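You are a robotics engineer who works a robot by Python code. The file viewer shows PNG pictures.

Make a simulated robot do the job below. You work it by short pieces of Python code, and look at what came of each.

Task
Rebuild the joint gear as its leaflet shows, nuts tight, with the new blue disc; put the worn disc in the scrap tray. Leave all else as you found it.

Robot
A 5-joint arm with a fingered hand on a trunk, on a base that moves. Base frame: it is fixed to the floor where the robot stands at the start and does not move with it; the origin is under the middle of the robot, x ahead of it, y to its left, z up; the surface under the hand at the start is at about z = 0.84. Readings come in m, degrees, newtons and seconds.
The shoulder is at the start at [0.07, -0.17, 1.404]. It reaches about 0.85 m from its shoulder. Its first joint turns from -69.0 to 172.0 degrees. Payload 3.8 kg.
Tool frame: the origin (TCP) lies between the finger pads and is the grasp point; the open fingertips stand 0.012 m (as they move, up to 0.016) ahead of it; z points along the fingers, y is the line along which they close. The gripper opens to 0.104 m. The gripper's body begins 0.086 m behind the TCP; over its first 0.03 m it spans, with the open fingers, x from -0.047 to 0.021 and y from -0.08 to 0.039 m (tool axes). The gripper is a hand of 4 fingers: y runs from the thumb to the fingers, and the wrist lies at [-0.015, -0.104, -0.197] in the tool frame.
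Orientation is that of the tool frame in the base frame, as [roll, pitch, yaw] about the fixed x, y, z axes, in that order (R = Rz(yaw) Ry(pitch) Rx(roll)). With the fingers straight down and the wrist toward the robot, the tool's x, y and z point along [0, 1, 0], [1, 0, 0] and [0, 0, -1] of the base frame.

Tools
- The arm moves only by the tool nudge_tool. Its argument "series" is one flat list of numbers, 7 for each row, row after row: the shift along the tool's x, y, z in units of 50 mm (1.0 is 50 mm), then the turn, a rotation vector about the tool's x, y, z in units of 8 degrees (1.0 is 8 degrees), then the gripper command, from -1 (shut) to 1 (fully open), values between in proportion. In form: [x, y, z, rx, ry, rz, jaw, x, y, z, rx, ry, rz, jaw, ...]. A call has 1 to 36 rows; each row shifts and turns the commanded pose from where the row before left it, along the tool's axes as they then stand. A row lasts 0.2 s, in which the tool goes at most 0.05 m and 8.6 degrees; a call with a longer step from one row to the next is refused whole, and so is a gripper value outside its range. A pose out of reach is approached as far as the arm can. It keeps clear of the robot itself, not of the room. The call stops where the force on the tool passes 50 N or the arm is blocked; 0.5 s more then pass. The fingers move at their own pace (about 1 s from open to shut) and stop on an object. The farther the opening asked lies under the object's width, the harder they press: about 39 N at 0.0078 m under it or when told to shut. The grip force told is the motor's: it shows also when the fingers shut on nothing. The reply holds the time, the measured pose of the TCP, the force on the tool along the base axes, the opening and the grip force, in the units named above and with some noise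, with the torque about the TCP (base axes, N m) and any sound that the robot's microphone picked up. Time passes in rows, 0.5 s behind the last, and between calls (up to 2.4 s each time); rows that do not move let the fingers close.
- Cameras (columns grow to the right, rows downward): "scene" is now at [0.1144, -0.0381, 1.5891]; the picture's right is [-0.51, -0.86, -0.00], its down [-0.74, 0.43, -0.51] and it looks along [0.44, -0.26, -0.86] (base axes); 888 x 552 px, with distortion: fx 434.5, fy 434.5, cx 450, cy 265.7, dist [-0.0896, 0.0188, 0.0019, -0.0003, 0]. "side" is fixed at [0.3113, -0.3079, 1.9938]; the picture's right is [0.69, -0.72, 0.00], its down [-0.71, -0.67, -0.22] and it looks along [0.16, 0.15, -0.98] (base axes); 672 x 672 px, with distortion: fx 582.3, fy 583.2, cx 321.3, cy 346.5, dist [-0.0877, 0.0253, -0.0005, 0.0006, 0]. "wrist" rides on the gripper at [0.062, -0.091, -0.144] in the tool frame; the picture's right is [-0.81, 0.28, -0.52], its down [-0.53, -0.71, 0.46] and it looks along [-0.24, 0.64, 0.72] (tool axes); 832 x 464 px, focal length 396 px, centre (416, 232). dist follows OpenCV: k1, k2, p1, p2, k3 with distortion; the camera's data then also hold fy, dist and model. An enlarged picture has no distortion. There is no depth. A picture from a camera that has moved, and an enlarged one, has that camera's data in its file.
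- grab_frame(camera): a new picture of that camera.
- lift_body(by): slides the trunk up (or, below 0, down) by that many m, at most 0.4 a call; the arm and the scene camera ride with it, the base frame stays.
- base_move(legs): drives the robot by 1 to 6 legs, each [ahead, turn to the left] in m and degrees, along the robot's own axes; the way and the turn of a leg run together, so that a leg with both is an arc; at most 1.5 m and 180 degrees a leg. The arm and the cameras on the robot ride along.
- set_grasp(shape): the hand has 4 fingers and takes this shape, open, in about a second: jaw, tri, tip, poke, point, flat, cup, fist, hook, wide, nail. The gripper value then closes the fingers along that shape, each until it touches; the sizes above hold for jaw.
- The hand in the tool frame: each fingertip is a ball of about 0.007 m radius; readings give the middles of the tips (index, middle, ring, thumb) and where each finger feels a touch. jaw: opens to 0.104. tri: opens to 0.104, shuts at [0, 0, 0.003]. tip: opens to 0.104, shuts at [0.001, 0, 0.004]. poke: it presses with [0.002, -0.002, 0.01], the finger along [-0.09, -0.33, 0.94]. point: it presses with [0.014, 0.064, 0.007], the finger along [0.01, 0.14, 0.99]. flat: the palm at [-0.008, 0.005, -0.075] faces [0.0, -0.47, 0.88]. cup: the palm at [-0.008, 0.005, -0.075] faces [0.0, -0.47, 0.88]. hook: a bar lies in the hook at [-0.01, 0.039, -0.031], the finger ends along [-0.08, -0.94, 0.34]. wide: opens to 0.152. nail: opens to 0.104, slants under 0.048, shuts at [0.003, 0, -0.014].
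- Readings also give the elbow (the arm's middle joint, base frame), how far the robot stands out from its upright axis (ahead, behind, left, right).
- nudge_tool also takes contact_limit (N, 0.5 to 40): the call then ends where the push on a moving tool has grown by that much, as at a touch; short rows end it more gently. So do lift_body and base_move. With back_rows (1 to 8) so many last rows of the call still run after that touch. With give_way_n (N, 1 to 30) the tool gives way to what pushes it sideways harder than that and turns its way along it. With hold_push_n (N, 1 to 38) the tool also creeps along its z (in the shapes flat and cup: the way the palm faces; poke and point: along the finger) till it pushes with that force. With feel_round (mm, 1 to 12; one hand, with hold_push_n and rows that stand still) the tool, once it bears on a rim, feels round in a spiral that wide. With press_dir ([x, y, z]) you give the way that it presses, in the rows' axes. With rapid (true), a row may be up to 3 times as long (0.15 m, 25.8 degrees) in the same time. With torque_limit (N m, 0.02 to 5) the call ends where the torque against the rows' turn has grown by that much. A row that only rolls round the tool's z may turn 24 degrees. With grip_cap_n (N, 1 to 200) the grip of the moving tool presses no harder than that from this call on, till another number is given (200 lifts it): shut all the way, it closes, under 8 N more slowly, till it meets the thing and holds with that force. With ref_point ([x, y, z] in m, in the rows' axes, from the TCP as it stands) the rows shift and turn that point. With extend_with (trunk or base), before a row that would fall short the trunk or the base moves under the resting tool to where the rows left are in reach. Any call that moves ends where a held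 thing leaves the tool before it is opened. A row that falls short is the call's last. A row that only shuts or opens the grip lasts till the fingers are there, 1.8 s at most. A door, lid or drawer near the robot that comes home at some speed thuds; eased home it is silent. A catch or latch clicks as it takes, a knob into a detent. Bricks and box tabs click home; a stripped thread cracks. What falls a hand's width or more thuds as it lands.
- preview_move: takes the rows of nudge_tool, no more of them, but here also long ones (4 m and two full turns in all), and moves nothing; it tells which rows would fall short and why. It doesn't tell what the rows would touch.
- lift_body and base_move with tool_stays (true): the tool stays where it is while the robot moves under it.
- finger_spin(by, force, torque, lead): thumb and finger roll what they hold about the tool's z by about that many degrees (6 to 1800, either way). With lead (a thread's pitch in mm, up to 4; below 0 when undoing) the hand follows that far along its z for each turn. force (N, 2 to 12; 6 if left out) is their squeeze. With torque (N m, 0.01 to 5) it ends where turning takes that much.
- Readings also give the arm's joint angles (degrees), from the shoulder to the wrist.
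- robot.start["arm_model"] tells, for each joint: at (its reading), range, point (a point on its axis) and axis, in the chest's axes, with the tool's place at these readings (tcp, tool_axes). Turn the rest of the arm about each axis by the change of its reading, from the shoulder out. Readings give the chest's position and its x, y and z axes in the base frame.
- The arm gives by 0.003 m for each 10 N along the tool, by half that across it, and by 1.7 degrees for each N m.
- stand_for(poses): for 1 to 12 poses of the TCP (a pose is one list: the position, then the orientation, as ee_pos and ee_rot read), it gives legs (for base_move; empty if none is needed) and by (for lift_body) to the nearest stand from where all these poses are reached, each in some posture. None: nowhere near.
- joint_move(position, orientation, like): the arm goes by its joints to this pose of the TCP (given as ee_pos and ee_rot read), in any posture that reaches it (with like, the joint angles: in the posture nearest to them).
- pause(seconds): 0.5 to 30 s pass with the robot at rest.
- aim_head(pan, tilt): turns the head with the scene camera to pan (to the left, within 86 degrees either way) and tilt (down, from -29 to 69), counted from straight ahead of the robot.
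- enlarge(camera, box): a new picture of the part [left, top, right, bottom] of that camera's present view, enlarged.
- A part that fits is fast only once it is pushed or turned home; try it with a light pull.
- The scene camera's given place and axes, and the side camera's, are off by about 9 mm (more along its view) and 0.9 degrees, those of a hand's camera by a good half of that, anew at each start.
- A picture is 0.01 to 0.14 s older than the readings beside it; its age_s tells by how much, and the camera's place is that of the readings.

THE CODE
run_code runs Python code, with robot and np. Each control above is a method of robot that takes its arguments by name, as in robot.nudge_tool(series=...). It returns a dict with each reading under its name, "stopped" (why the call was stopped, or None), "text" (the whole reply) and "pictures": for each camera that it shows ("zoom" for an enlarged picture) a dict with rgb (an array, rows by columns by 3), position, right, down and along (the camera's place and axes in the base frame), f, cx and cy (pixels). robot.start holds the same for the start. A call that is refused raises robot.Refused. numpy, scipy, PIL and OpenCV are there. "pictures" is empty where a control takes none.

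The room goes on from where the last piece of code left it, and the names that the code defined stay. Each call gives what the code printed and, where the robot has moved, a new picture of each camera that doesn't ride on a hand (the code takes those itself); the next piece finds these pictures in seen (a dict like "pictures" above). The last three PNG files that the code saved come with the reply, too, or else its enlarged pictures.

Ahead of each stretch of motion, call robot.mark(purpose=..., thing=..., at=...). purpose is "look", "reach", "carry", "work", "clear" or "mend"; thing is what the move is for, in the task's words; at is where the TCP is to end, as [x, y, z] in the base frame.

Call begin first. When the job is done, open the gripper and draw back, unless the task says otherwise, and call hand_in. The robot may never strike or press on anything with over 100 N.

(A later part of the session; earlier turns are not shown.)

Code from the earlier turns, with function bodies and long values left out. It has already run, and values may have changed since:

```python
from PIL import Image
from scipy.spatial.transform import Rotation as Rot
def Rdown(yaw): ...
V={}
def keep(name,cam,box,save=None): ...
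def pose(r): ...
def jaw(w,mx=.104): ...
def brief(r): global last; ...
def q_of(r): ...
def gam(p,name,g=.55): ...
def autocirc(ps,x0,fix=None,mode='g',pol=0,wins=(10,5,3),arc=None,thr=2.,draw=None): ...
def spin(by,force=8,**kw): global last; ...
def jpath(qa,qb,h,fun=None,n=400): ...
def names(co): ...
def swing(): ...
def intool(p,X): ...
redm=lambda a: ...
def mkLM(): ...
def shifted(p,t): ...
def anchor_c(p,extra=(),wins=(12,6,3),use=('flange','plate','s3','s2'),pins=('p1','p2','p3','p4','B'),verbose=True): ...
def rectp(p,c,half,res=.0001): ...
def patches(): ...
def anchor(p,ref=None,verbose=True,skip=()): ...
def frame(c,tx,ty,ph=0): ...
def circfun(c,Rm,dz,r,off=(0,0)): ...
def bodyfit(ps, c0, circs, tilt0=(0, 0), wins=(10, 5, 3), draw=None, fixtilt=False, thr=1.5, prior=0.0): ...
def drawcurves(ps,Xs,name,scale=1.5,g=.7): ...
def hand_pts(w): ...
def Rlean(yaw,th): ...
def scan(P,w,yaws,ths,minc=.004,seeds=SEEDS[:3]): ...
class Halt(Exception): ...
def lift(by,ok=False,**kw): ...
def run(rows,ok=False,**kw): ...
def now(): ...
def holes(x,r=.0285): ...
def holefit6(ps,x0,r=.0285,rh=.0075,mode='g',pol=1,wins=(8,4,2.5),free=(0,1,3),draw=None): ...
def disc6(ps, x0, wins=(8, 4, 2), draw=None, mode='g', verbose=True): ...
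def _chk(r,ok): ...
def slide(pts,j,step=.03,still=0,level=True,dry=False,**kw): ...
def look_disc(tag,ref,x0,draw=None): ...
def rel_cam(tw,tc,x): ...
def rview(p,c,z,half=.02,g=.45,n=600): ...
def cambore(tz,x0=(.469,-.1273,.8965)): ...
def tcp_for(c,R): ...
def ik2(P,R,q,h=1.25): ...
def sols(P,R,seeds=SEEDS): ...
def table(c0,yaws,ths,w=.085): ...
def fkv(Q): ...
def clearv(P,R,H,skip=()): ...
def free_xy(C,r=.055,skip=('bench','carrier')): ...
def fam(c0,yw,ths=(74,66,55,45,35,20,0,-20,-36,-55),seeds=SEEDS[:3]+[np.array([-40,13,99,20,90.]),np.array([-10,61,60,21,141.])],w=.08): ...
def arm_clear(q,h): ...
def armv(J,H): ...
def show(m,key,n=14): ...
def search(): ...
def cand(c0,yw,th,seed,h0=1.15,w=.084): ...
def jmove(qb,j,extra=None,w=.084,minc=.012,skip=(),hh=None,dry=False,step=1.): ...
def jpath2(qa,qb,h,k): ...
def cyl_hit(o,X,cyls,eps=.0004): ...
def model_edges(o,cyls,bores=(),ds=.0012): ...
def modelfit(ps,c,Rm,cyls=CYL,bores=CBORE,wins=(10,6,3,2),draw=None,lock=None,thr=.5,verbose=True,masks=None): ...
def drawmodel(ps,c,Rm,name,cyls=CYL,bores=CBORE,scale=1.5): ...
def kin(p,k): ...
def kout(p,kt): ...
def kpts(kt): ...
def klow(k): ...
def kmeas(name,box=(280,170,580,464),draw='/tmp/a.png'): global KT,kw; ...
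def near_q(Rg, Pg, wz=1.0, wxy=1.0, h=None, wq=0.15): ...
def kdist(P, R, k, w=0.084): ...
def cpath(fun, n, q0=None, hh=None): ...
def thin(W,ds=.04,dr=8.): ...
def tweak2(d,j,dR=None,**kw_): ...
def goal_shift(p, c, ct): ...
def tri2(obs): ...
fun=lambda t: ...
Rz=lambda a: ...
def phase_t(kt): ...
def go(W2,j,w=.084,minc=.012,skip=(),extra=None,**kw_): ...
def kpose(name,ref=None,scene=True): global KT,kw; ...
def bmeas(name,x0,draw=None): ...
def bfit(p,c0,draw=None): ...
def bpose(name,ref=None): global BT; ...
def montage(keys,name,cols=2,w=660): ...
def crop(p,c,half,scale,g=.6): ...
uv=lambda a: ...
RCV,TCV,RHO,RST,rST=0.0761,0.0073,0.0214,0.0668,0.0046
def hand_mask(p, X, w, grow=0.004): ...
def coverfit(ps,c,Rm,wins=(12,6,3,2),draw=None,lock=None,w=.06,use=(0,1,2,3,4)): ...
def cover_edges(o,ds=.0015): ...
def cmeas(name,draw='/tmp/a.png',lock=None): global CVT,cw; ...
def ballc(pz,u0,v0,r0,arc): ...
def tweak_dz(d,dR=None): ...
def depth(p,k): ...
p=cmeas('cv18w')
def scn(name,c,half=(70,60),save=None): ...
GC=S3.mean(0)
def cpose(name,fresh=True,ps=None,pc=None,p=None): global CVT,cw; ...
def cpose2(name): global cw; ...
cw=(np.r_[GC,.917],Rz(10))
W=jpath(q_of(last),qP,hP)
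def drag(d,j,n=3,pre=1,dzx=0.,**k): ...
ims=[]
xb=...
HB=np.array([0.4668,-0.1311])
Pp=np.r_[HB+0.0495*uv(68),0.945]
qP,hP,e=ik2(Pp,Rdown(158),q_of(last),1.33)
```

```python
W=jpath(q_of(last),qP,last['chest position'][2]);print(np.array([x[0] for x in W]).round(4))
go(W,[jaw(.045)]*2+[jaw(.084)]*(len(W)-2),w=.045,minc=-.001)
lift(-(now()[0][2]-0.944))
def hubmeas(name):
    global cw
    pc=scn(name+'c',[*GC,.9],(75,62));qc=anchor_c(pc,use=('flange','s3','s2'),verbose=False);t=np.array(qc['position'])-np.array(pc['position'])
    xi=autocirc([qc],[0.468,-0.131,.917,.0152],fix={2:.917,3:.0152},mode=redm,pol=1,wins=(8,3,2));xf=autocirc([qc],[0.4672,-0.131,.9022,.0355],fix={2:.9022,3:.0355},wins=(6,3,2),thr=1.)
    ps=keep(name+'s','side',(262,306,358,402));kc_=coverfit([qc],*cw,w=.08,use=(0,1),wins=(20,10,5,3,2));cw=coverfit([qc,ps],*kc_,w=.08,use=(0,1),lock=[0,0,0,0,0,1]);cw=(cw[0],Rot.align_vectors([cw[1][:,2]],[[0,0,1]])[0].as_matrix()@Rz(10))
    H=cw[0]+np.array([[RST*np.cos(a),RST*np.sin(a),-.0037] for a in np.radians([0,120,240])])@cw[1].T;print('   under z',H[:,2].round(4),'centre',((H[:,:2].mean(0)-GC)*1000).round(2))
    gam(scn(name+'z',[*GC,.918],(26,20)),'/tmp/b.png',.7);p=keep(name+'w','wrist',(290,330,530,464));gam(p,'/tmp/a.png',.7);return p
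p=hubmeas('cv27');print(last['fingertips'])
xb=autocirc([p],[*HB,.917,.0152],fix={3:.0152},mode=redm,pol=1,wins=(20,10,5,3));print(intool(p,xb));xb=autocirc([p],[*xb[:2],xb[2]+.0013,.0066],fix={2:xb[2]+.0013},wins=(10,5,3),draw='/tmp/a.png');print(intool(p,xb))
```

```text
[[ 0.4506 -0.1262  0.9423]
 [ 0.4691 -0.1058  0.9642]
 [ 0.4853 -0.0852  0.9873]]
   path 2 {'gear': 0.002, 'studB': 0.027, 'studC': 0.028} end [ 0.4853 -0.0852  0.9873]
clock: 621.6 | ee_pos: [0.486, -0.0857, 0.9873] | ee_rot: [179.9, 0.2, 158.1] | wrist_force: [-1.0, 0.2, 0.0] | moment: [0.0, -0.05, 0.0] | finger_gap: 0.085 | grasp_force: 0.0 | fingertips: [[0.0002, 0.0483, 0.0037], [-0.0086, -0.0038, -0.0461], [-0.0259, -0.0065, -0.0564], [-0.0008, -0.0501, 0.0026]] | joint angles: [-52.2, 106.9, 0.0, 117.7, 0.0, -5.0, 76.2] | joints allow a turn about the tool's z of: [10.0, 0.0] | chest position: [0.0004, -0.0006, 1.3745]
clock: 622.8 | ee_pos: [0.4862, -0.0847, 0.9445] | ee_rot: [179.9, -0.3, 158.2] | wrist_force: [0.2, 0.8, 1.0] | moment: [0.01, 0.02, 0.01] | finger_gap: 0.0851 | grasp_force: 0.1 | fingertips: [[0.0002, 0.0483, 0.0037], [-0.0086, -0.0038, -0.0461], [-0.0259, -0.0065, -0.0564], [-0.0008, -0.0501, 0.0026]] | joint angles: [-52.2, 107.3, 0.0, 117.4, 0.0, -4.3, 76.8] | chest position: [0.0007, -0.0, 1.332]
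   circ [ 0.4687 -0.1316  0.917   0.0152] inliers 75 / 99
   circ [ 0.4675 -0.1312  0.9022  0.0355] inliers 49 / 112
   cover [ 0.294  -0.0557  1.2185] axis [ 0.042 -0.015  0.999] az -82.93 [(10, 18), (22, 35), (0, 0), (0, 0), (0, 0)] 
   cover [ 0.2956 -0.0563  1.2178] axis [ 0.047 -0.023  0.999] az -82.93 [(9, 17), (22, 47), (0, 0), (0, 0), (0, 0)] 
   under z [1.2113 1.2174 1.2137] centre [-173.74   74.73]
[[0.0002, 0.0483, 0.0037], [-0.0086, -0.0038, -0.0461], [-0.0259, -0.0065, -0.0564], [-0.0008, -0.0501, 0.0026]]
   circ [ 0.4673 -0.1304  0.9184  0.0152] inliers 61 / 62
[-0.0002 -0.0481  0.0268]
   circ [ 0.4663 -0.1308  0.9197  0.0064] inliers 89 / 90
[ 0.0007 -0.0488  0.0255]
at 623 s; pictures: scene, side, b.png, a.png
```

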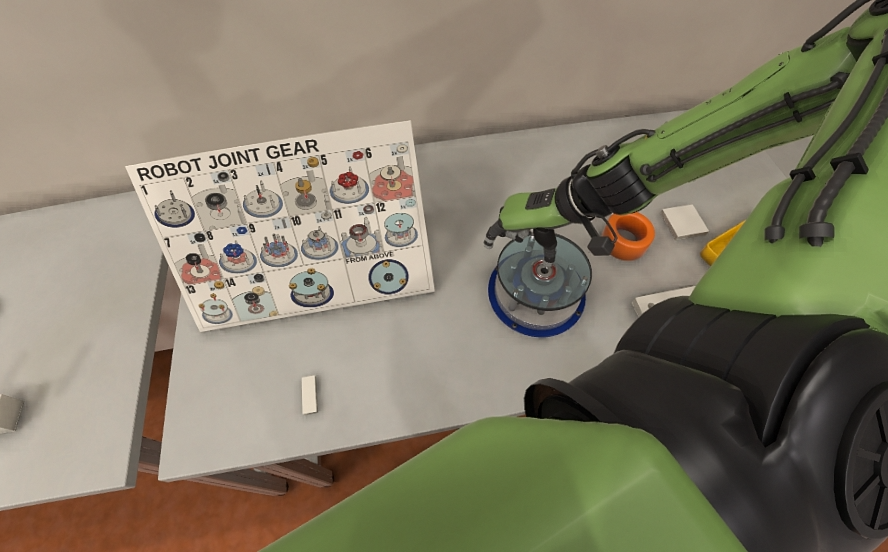

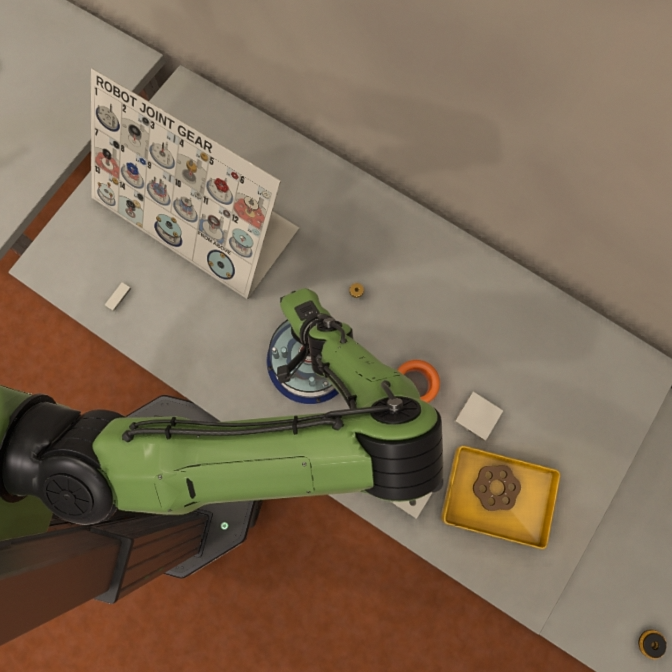

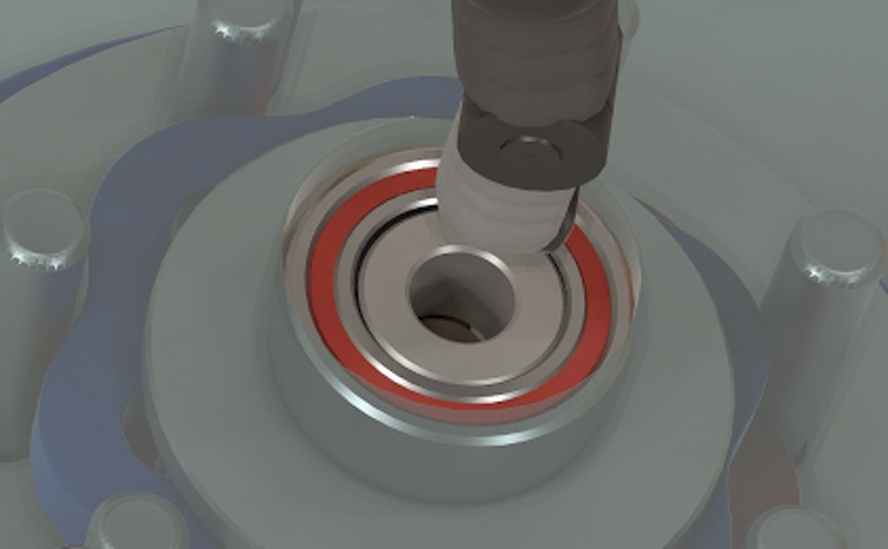

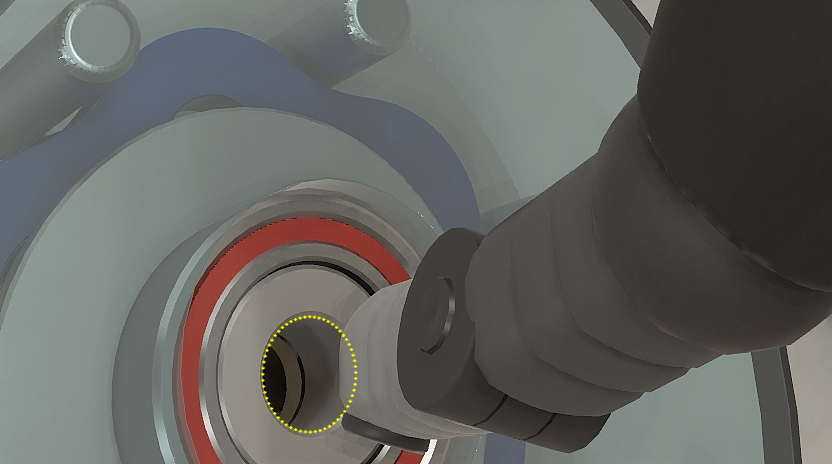

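```python
cw=(np.r_[GC,.9215],Rot.align_vectors([[.06,.035,1]],[[0,0,1]])[0].as_matrix()@Rz(10))
def hubmeas(name):
    global cw
    pc=scn(name+'c',[*GC,.9],(75,62));qc=anchor_c(pc,use=('flange','s3','s2'),verbose=False)
    xi=autocirc([qc],[0.468,-0.131,.917,.0152],fix={2:.917,3:.0152},mode=redm,pol=1,wins=(8,3,2));xf=autocirc([qc],[0.4672,-0.131,.9022,.0355],fix={2:.9022,3:.0355},wins=(6,3,2),thr=1.)
    ps=keep(name+'s','side',(262,306,358,402));k_=coverfit([qc,ps],*cw,w=.08,use=(0,),lock=[0,0,0,0,0,1],wins=(14,8,4,2),draw=None)
    if np.linalg.norm(k_[0]-np.r_[GC,.92])<.008: cw=(k_[0],Rot.align_vectors([k_[1][:,2]],[[0,0,1]])[0].as_matrix()@Rz(10))
    H=cw[0]+np.array([[RST*np.cos(a),RST*np.sin(a),-.0037] for a in np.radians([0,120,240])])@cw[1].T;print('   under z',H[:,2].round(4),'centre',((H[:,:2].mean(0)-GC)*1000).round(2))
    gam(pc,'/tmp/c.png',.7);gam(scn(name+'z',[*GC,.918],(26,20)),'/tmp/b.png',.7);p=keep(name+'w','wrist',(290,330,530,464));gam(p,'/tmp/a.png',.7);return p
JT=jaw(.087)
dz=tweak2([.0004,.0019],JT)
r=lift(-(0.0255+dz),ok=True,contact_limit=1.8)
p=hubmeas('cv28');print(last.get('sound'))
```

```text
tweak2 dz mm 1.79
clock: 623.4 | ee_pos: [0.4867, -0.0846, 0.9458] | ee_rot: [179.9, -0.3, 158.2] | wrist_force: [-0.4, -0.2, 0.9] | moment: [0.03, -0.02, 0.0] | finger_gap: 0.0882 | grasp_force: 0.1 | fingertips: [[0.0, 0.0511, 0.0032], [-0.0086, -0.0038, -0.0461], [-0.0259, -0.0065, -0.0564], [-0.0003, -0.0505, 0.0027]] | joint angles: [-52.1, 107.6, 0.0, 117.7, 0.0, -4.5, 77.1] | joints allow a turn about the tool's z of: [10.0, 0.0] | chest position: [-0.0006, -0.0008, 1.3312]
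clock: 625.3 | ee_pos: [0.4877, -0.0841, 0.9292] | ee_rot: [-179.8, -0.2, 158.0] | wrist_force: [-0.5, 0.3, 4.0] | moment: [-0.23, 0.12, -0.03] | finger_gap: 0.0883 | grasp_force: 0.0 | fingertips: [[0.0, 0.0511, 0.0032], [-0.0086, -0.0038, -0.0461], [-0.0259, -0.0065, -0.0564], [0.0006, -0.0521, 0.0032]] | joint angles: [-52.1, 108.1, 0.0, 117.7, 0.0, -4.6, 77.6] | chest position: [-0.0003, -0.0013, 1.3129] | stopped: the force on the tool changed by as much as was asked; the commanded pose is now the measured one
   circ [ 0.468  -0.1329  0.917   0.0152] inliers 72 / 99
   circ [ 0.4672 -0.1328  0.9022  0.0355] inliers 47 / 106
   cover [ 0.4687 -0.1317  0.9213] axis [0.069 0.025 0.997] az 10.0 [(269, 281), (0, 0), (0, 0), (0, 0), (0, 0)] 
   under z [0.9128 0.9193 0.9207] centre [-0.69 -0.9 ]
None
at 625 s; pictures: scene, side, c.png, b.png, a.png
```

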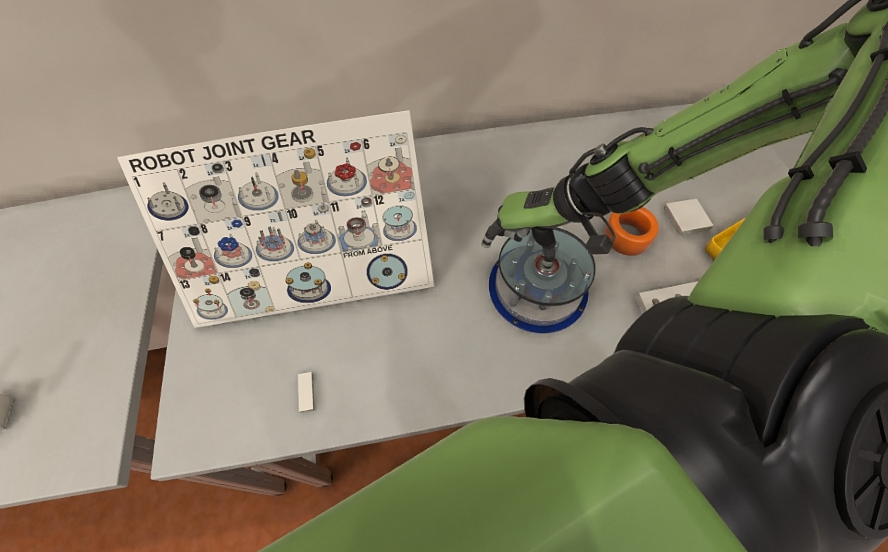

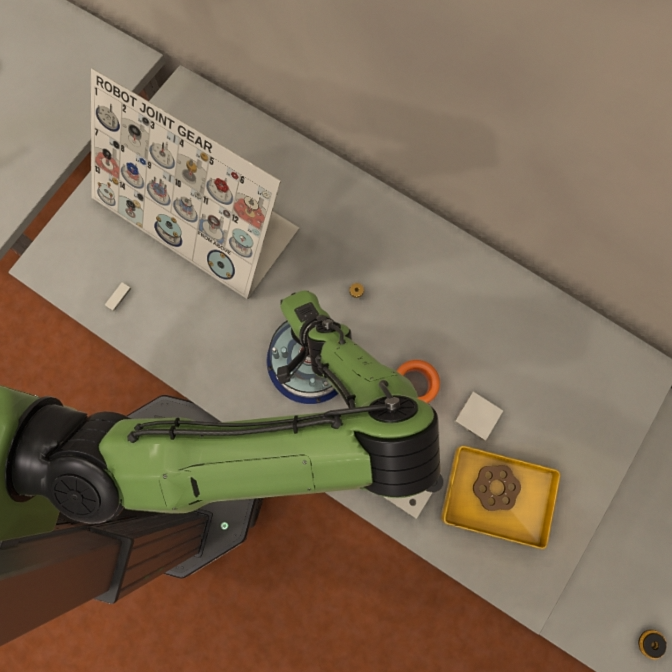

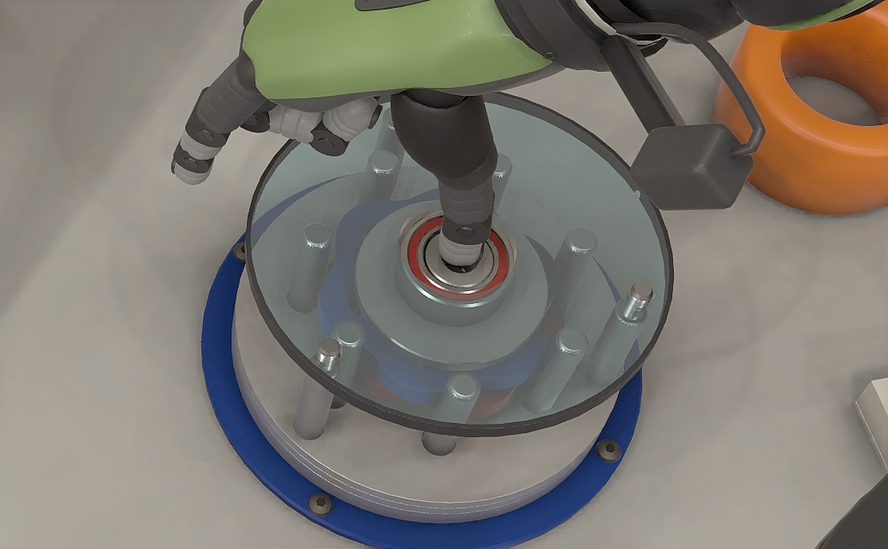

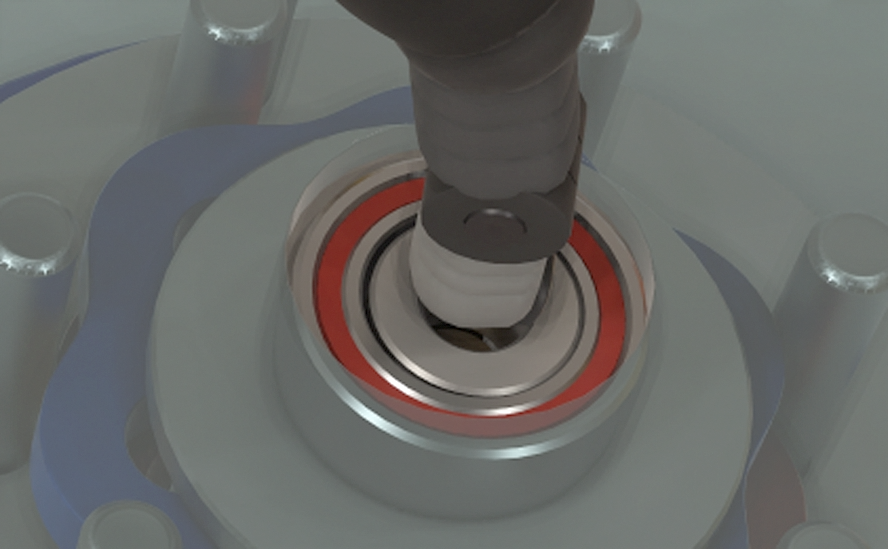

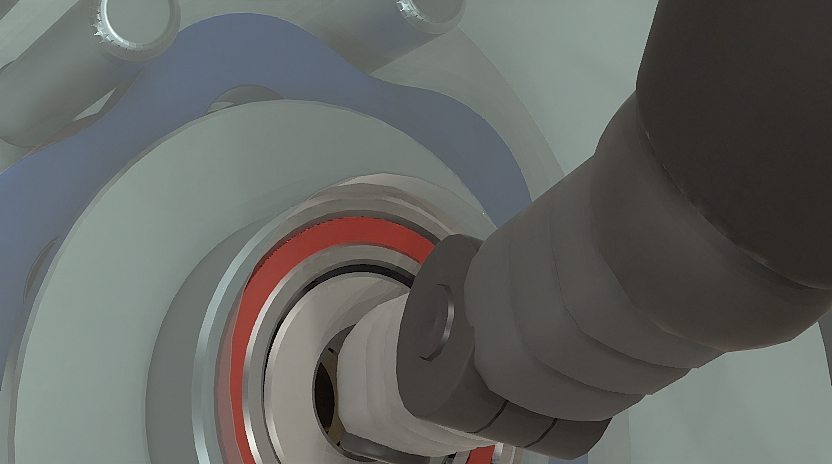

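```python
from scipy.optimize import brentq
def lpush(d,j,pt,dz=0.,n=2,**k):
    # level shift d of the tool point pt; the turn about the vertical keeps the arm on its surface
    P,R=pose(last);a=R@np.array(pt)
    f=lambda y:tweak_dz(np.r_[d,0]+a-Rz(y)@a,Rz(y))[0]-dz
    ys=np.linspace(-12,12,25);v=[f(y) for y in ys];i=[k_ for k_ in range(24) if v[k_]*v[k_+1]<=0]
    y=brentq(f,ys[min(i,key=lambda k_:abs(ys[k_]))],ys[min(i,key=lambda k_:abs(ys[k_]))+1]) if i else None
    print('   dyaw',y,np.round(v[::4],4));return y,(None if y is None else np.r_[d,dz]+a-Rz(y)@a)
y,dd=lpush(0.002*uv(45),JT,[0,-.051,.003]);print(dd)
```

```text
dyaw None [0.0011 0.0013 0.0015 0.0018 0.0022 0.0026 0.0031]
None
at 625 s; pictures: none, as the robot has not moved
```

```python
d=0.003*uv(50);dz,e=tweak_dz(d)
drag(d,jaw(.092),n=2,pre=0,dzx=-.001,ok=True)
p=hubmeas('cv29')
r=lift(-0.006,ok=True,contact_limit=2.5);print(last.get('sound'))
p=hubmeas('cv30')
```

```text
dz mm 2.78
clock: 626.4 | ee_pos: [0.4881, -0.0823, 0.9314] | ee_rot: [-180.0, -0.3, 158.1] | wrist_force: [0.1, -0.8, 0.3] | moment: [0.0, 0.01, 0.03] | finger_gap: 0.0937 | grasp_force: 0.1 | fingertips: [[-0.0002, 0.0526, 0.0032], [-0.0086, -0.0038, -0.0461], [-0.0259, -0.0065, -0.0564], [-0.0001, -0.0544, 0.0031]] | joint angles: [-51.8, 108.2, 0.0, 117.6, 0.0, -4.4, 77.8] | joints allow a turn about the tool's z of: [10.0, 0.0] | chest position: [-0.0003, 0.0008, 1.3133]
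   circ [ 0.4678 -0.1327  0.917   0.0152] inliers 71 / 97
   circ [ 0.4668 -0.1326  0.9022  0.0355] inliers 51 / 108
   cover [ 0.4687 -0.1315  0.9213] axis [0.066 0.031 0.997] az 9.94 [(273, 290), (0, 0), (0, 0), (0, 0), (0, 0)] 
   under z [0.9129 0.9188 0.921 ] centre [-0.7  -0.71]
clock: 627.6 | ee_pos: [0.49, -0.0832, 0.9275] | ee_rot: [-179.9, -0.3, 158.1] | wrist_force: [-0.6, 0.1, 0.8] | moment: [-0.08, 0.04, 0.0] | finger_gap: 0.0929 | grasp_force: 0.0 | fingertips: [[-0.0002, 0.0526, 0.0032], [-0.0086, -0.0038, -0.0461], [-0.0259, -0.0065, -0.0564], [-0.0001, -0.0544, 0.0031]] | touch: [-, -, -, [-0.0025, -0.0611, 0.0088]] | joint angles: [-51.9, 108.6, 0.0, 117.5, 0.0, -4.4, 78.2] | chest position: [0.0, -0.0001, 1.3101] | stopped: the force on the tool changed by as much as was asked; the commanded pose is now the measured one
None
   circ [ 0.4679 -0.133   0.917   0.0152] inliers 73 / 98
   circ [ 0.467  -0.133   0.9022  0.0355] inliers 44 / 107
   cover [ 0.4687 -0.1318  0.9213] axis [0.07  0.028 0.997] az 9.98 [(284, 295), (0, 0), (0, 0), (0, 0), (0, 0)] 
   under z [0.9127 0.9192 0.9209] centre [-0.7  -0.98]
at 628 s; pictures: scene, side, c.png, b.png, a.png
```

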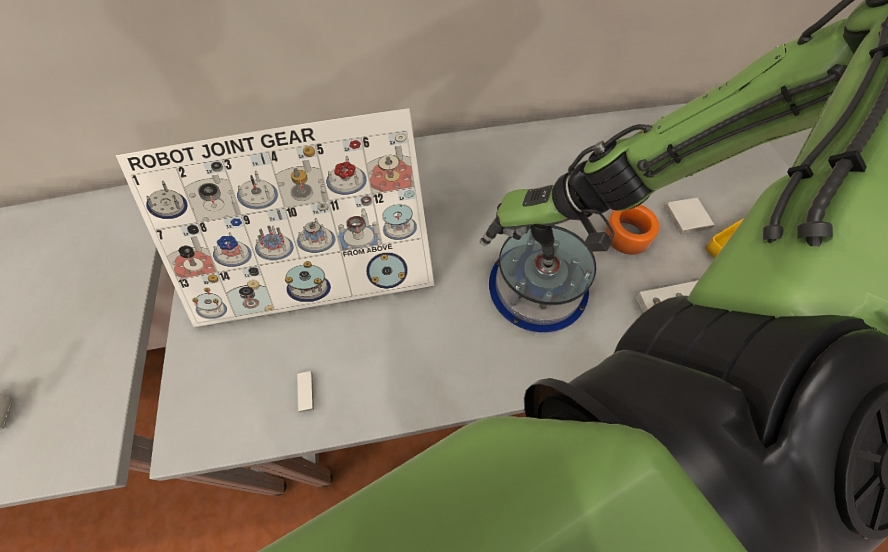

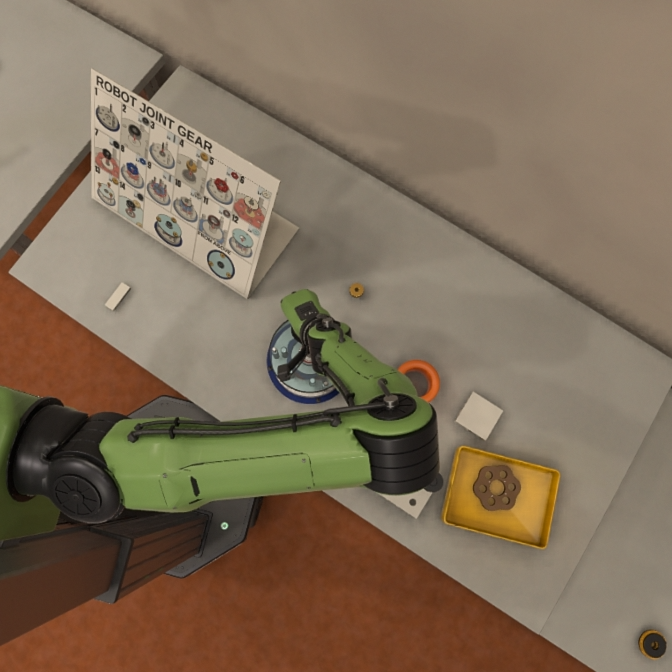

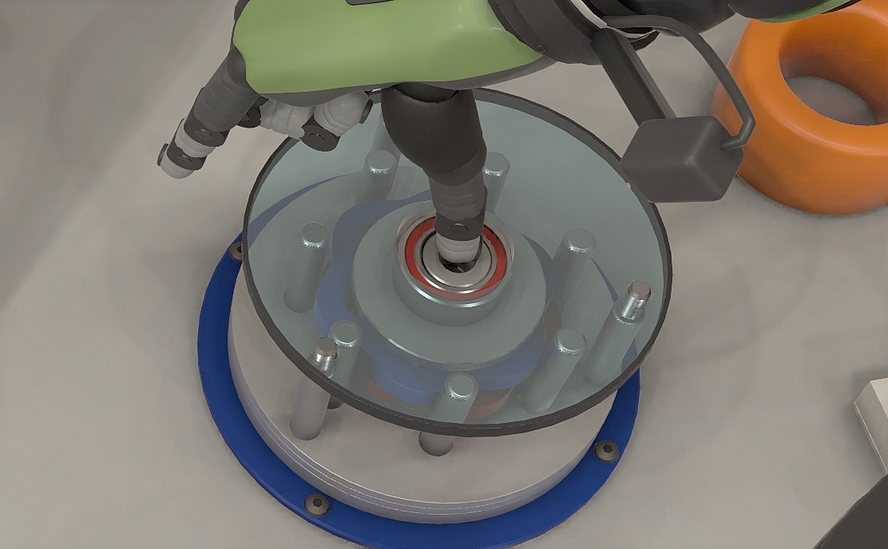

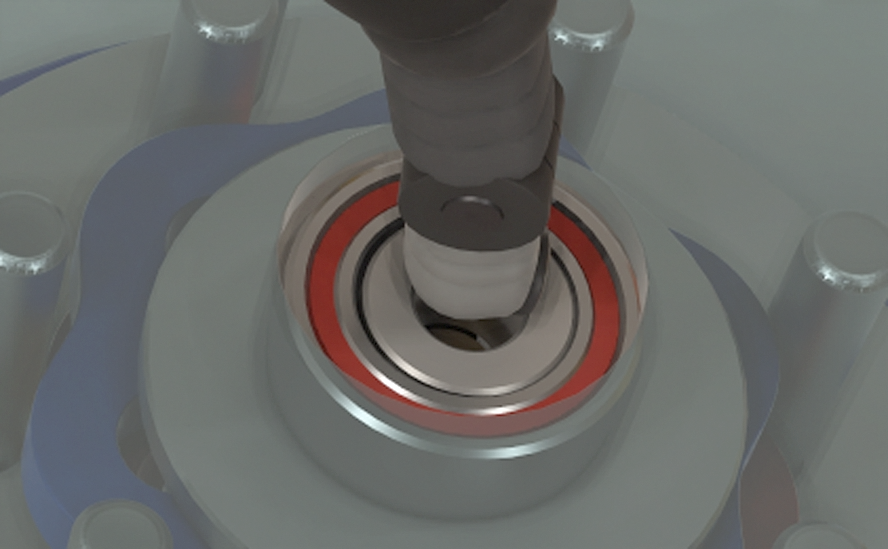

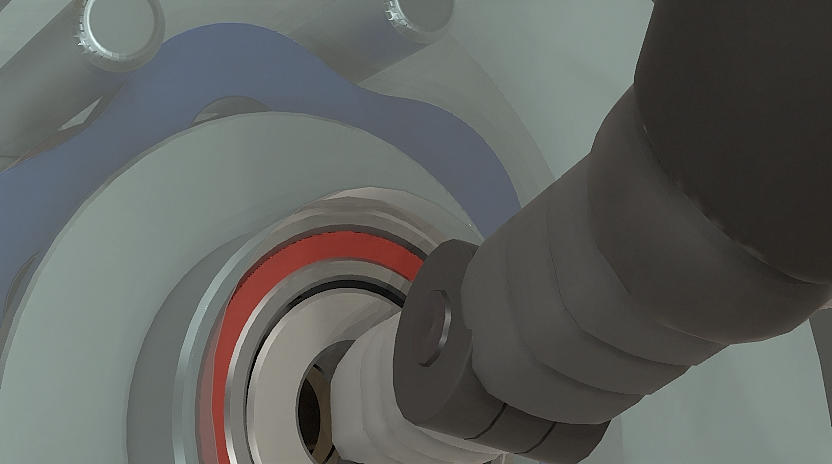

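```python
JT=jaw(.092)
drag(0.003*uv(50),JT,n=2,pre=0,dzx=-.0013,ok=True,grip_cap_n=3)
p=hubmeas('cv31')
r=lift(-0.005,ok=True,contact_limit=2.5);print(last.get('sound'))
p=hubmeas('cv32')
```

```text
dz mm 2.8
clock: 628.4 | ee_pos: [0.4916, -0.0813, 0.93] | ee_rot: [-179.9, -0.3, 158.1] | wrist_force: [0.4, -1.2, 0.7] | moment: [-0.01, 0.01, -0.01] | finger_gap: 0.0925 | grasp_force: 0.1 | fingertips: [[-0.0002, 0.0526, 0.0032], [-0.0086, -0.0038, -0.0461], [-0.0259, -0.0065, -0.0564], [-0.0001, -0.0544, 0.0031]] | joint angles: [-51.6, 108.7, 0.0, 117.4, 0.0, -4.1, 78.3] | joints allow a turn about the tool's z of: [10.0, 0.0] | chest position: [0.0009, 0.0005, 1.3096]
   circ [ 0.4678 -0.1328  0.917   0.0152] inliers 67 / 99
   circ [ 0.4668 -0.1328  0.9022  0.0355] inliers 54 / 109
   cover [ 0.4687 -0.1316  0.921 ] axis [0.069 0.029 0.997] az 9.96 [(290, 305), (0, 0), (0, 0), (0, 0), (0, 0)] 
   under z [0.9124 0.9188 0.9207] centre [-0.68 -0.81]
clock: 629.3 | ee_pos: [0.4903, -0.0794, 0.9265] | ee_rot: [-179.8, -0.3, 158.1] | wrist_force: [-0.1, 0.2, 2.7] | moment: [-0.15, 0.09, 0.0] | finger_gap: 0.0953 | grasp_force: 0.0 | fingertips: [[-0.0002, 0.0526, 0.0032], [-0.0086, -0.0038, -0.0461], [-0.0259, -0.0065, -0.0564], [0.0002, -0.0546, 0.0029]] | touch: [-, -, -, [-0.0019, -0.053, 0.0088]] | joint angles: [-51.6, 109.1, 0.0, 117.5, 0.0, -4.2, 78.7] | chest position: [0.0006, -0.0006, 1.3085] | stopped: the force on the tool changed by as much as was asked; the commanded pose is now the measured one
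None
   circ [ 0.468  -0.1329  0.917   0.0152] inliers 66 / 101
   circ [ 0.467  -0.1329  0.9022  0.0355] inliers 56 / 112
   cover [ 0.4688 -0.1317  0.9212] axis [0.071 0.03  0.997] az 9.96 [(284, 297), (0, 0), (0, 0), (0, 0), (0, 0)] 
   under z [0.9125 0.9191 0.921 ] centre [-0.64 -0.86]
at 629 s; pictures: scene, side, c.png, b.png, a.png
```

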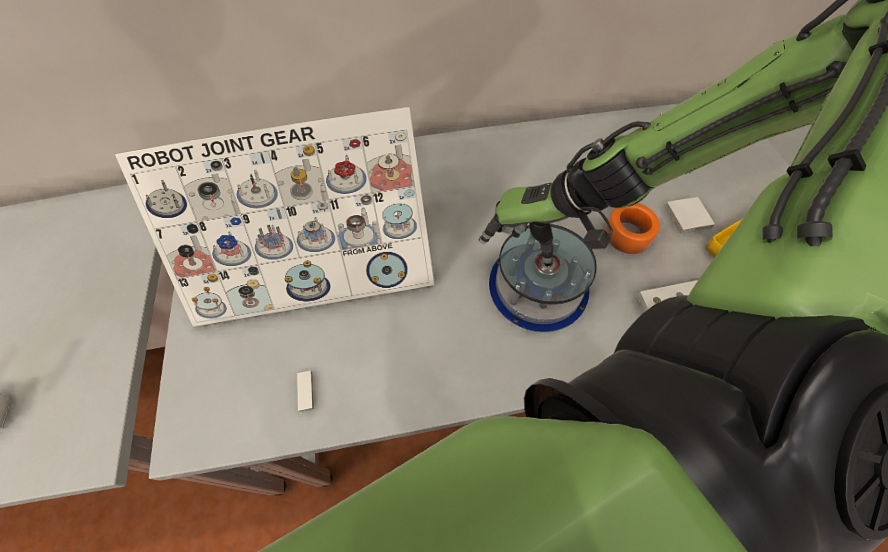

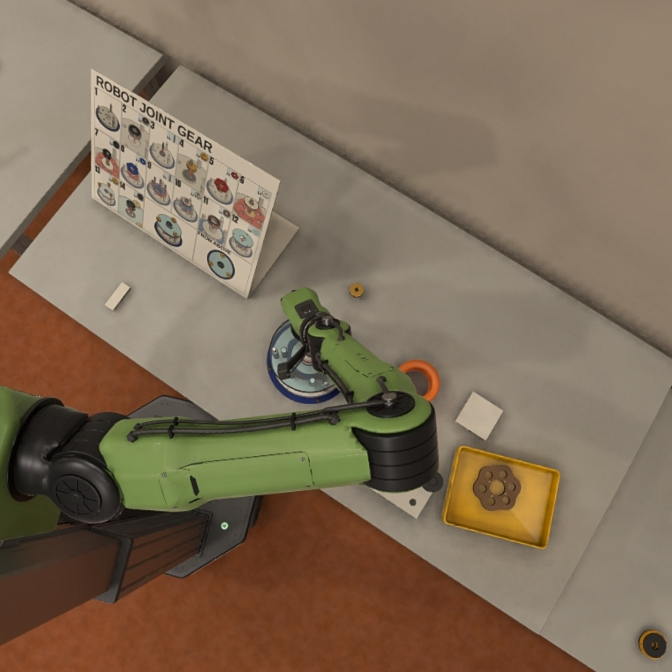

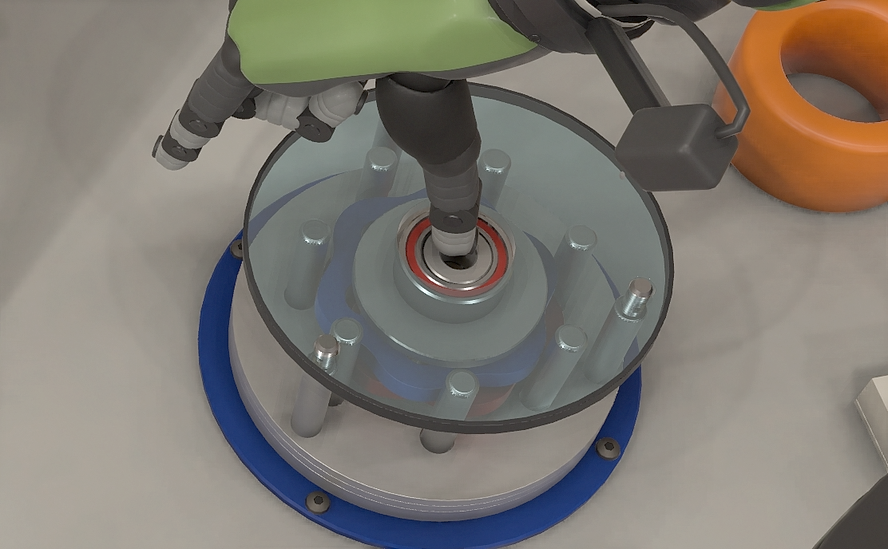

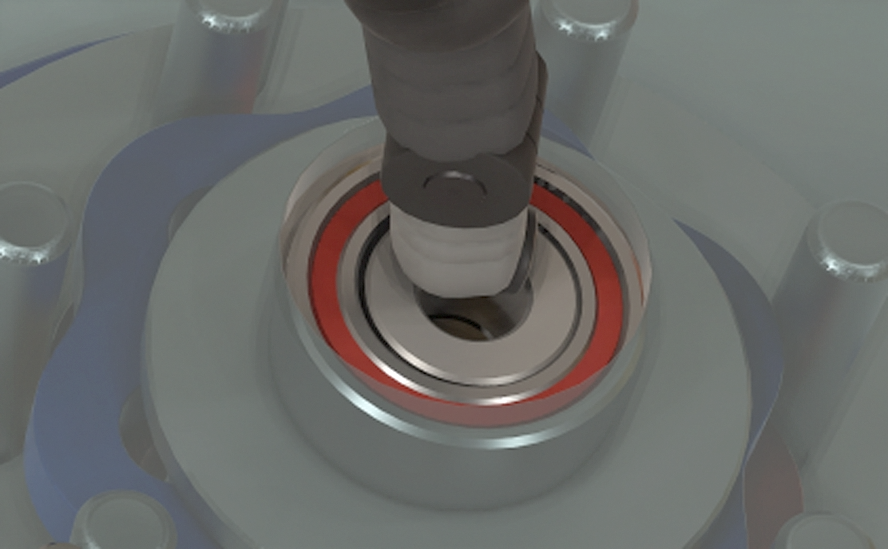

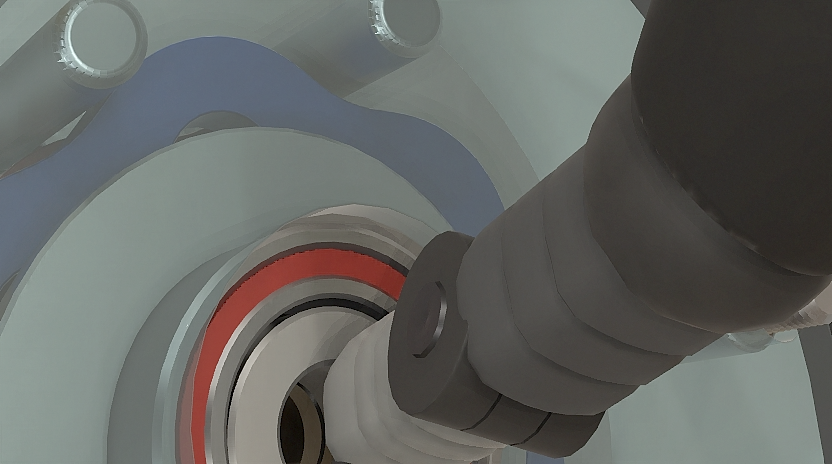

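```python
lift(-0.0018,ok=True)
drag(0.003*uv(35),JT,n=3,pre=0,dzx=-.0013,ok=True);print(last.get('sound'))
p=hubmeas('cv33')
```

```text
clock: 630.1 | ee_pos: [0.4919, -0.0787, 0.9264] | ee_rot: [-179.7, -0.3, 158.0] | wrist_force: [-0.4, -0.1, 4.0] | moment: [-0.23, 0.12, -0.03] | finger_gap: 0.0944 | grasp_force: 0.1 | fingertips: [[-0.0002, 0.0526, 0.0032], [-0.0086, -0.0038, -0.0461], [-0.0259, -0.0065, -0.0564], [0.0002, -0.0565, 0.0033]] | touch: [-, -, -, [-0.0013, -0.0549, 0.0082]] | joint angles: [-51.6, 109.6, 0.0, 117.6, 0.0, -4.4, 79.1] | chest position: [-0.0009, -0.0, 1.3062]
   dz mm 2.56
clock: 631.2 | ee_pos: [0.4927, -0.0791, 0.9282] | ee_rot: [-179.8, -0.3, 158.1] | wrist_force: [1.1, 2.0, 21.8] | moment: [-0.82, 0.48, -0.14] | finger_gap: 0.0939 | grasp_force: 0.1 | fingertips: [[-0.0002, 0.0526, 0.0032], [-0.0086, -0.0038, -0.0461], [-0.0259, -0.0065, -0.0564], [0.0006, -0.0531, 0.0034]] | joint angles: [-51.4, 109.5, 0.0, 117.4, 0.0, -4.1, 79.1] | joints allow a turn about the tool's z of: [10.0, 0.0] | chest position: [-0.0002, -0.0005, 1.3063]
None
   circ [ 0.4682 -0.1329  0.917   0.0152] inliers 79 / 98
   circ [ 0.4672 -0.1328  0.9022  0.0355] inliers 51 / 107
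   cover [ 0.469  -0.1317  0.9211] axis [0.071 0.027 0.997] az 9.97 [(298, 309), (0, 0), (0, 0), (0, 0), (0, 0)] 
   under z [0.9124 0.9191 0.9207] centre [-0.39 -0.84]
at 631 s; pictures: scene, side, c.png, b.png, a.png
```

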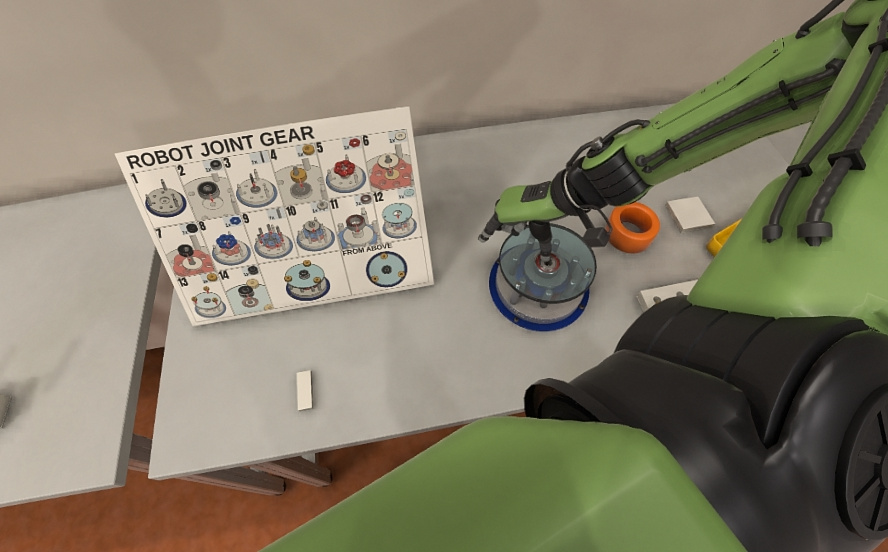

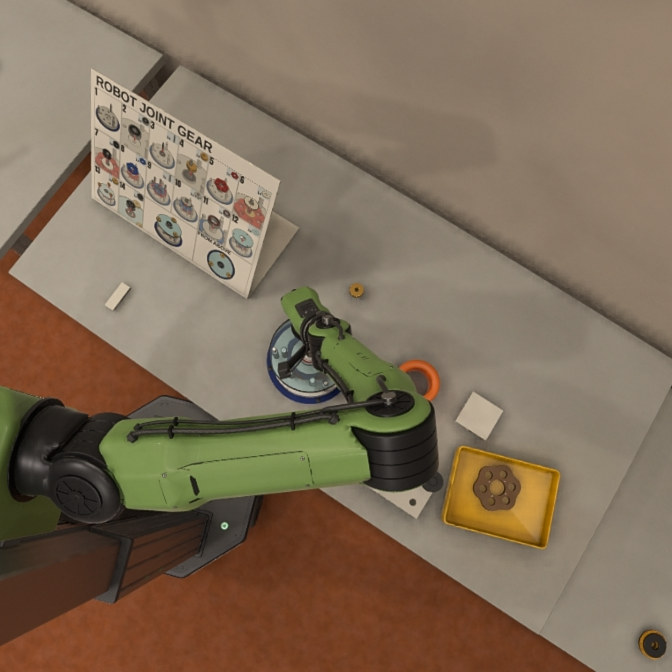

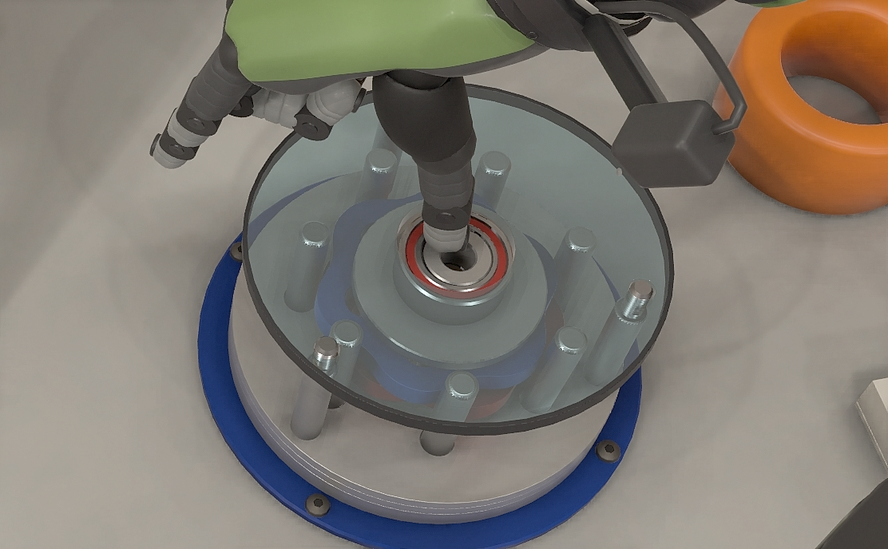

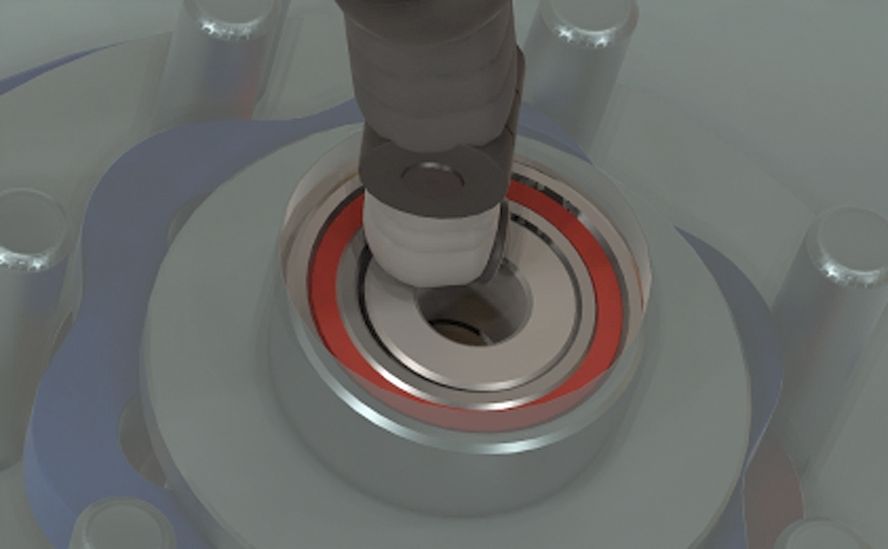

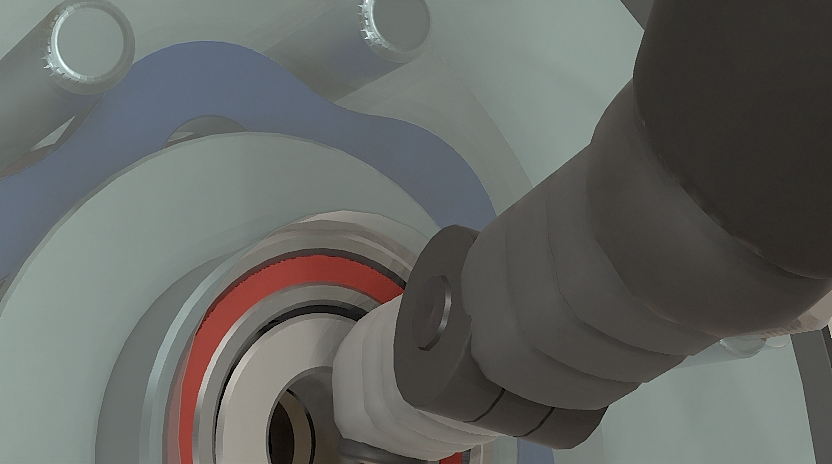

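```python
robot.mark(purpose='clear',thing='carrier',at=[0.492,-0.079,0.98])
r=brief(robot.lift_body(by=0.055))
p=hubmeas('cv34')
montage(['w11_hub','c11_hub','w13_hub','c13_hub','w15_sh','c15_sh'],'/tmp/a.png')
montage(['w15_end','c15_end','w16_sh','w16_end','w17_end','w19_hub'],'/tmp/b.png')
```

```text
clock: 632.5 | ee_pos: [0.4932, -0.0794, 0.9825] | ee_rot: [179.9, -0.2, 158.0] | wrist_force: [0.2, 0.0, 0.2] | moment: [0.0, 0.02, -0.05] | finger_gap: 0.0955 | grasp_force: 0.0 | fingertips: [[-0.0002, 0.0526, 0.0032], [-0.0086, -0.0038, -0.0461], [-0.0259, -0.0065, -0.0564], [-0.0005, -0.0542, 0.0033]] | joint angles: [-51.3, 109.3, 0.0, 117.3, 0.0, -4.0, 79.0] | chest position: [0.0004, -0.0005, 1.3615]
   circ [ 0.4678 -0.1329  0.917   0.0152] inliers 87 / 120
   circ [ 0.4671 -0.1332  0.9022  0.0355] inliers 55 / 115
   cover [ 0.4688 -0.1318  0.921 ] axis [0.068 0.027 0.997] az 9.97 [(357, 365), (0, 0), (0, 0), (0, 0), (0, 0)] 
   under z [0.9125 0.9188 0.9206] centre [-0.62 -0.98]
at 633 s; pictures: scene, side, c.png, a.png, b.png
```

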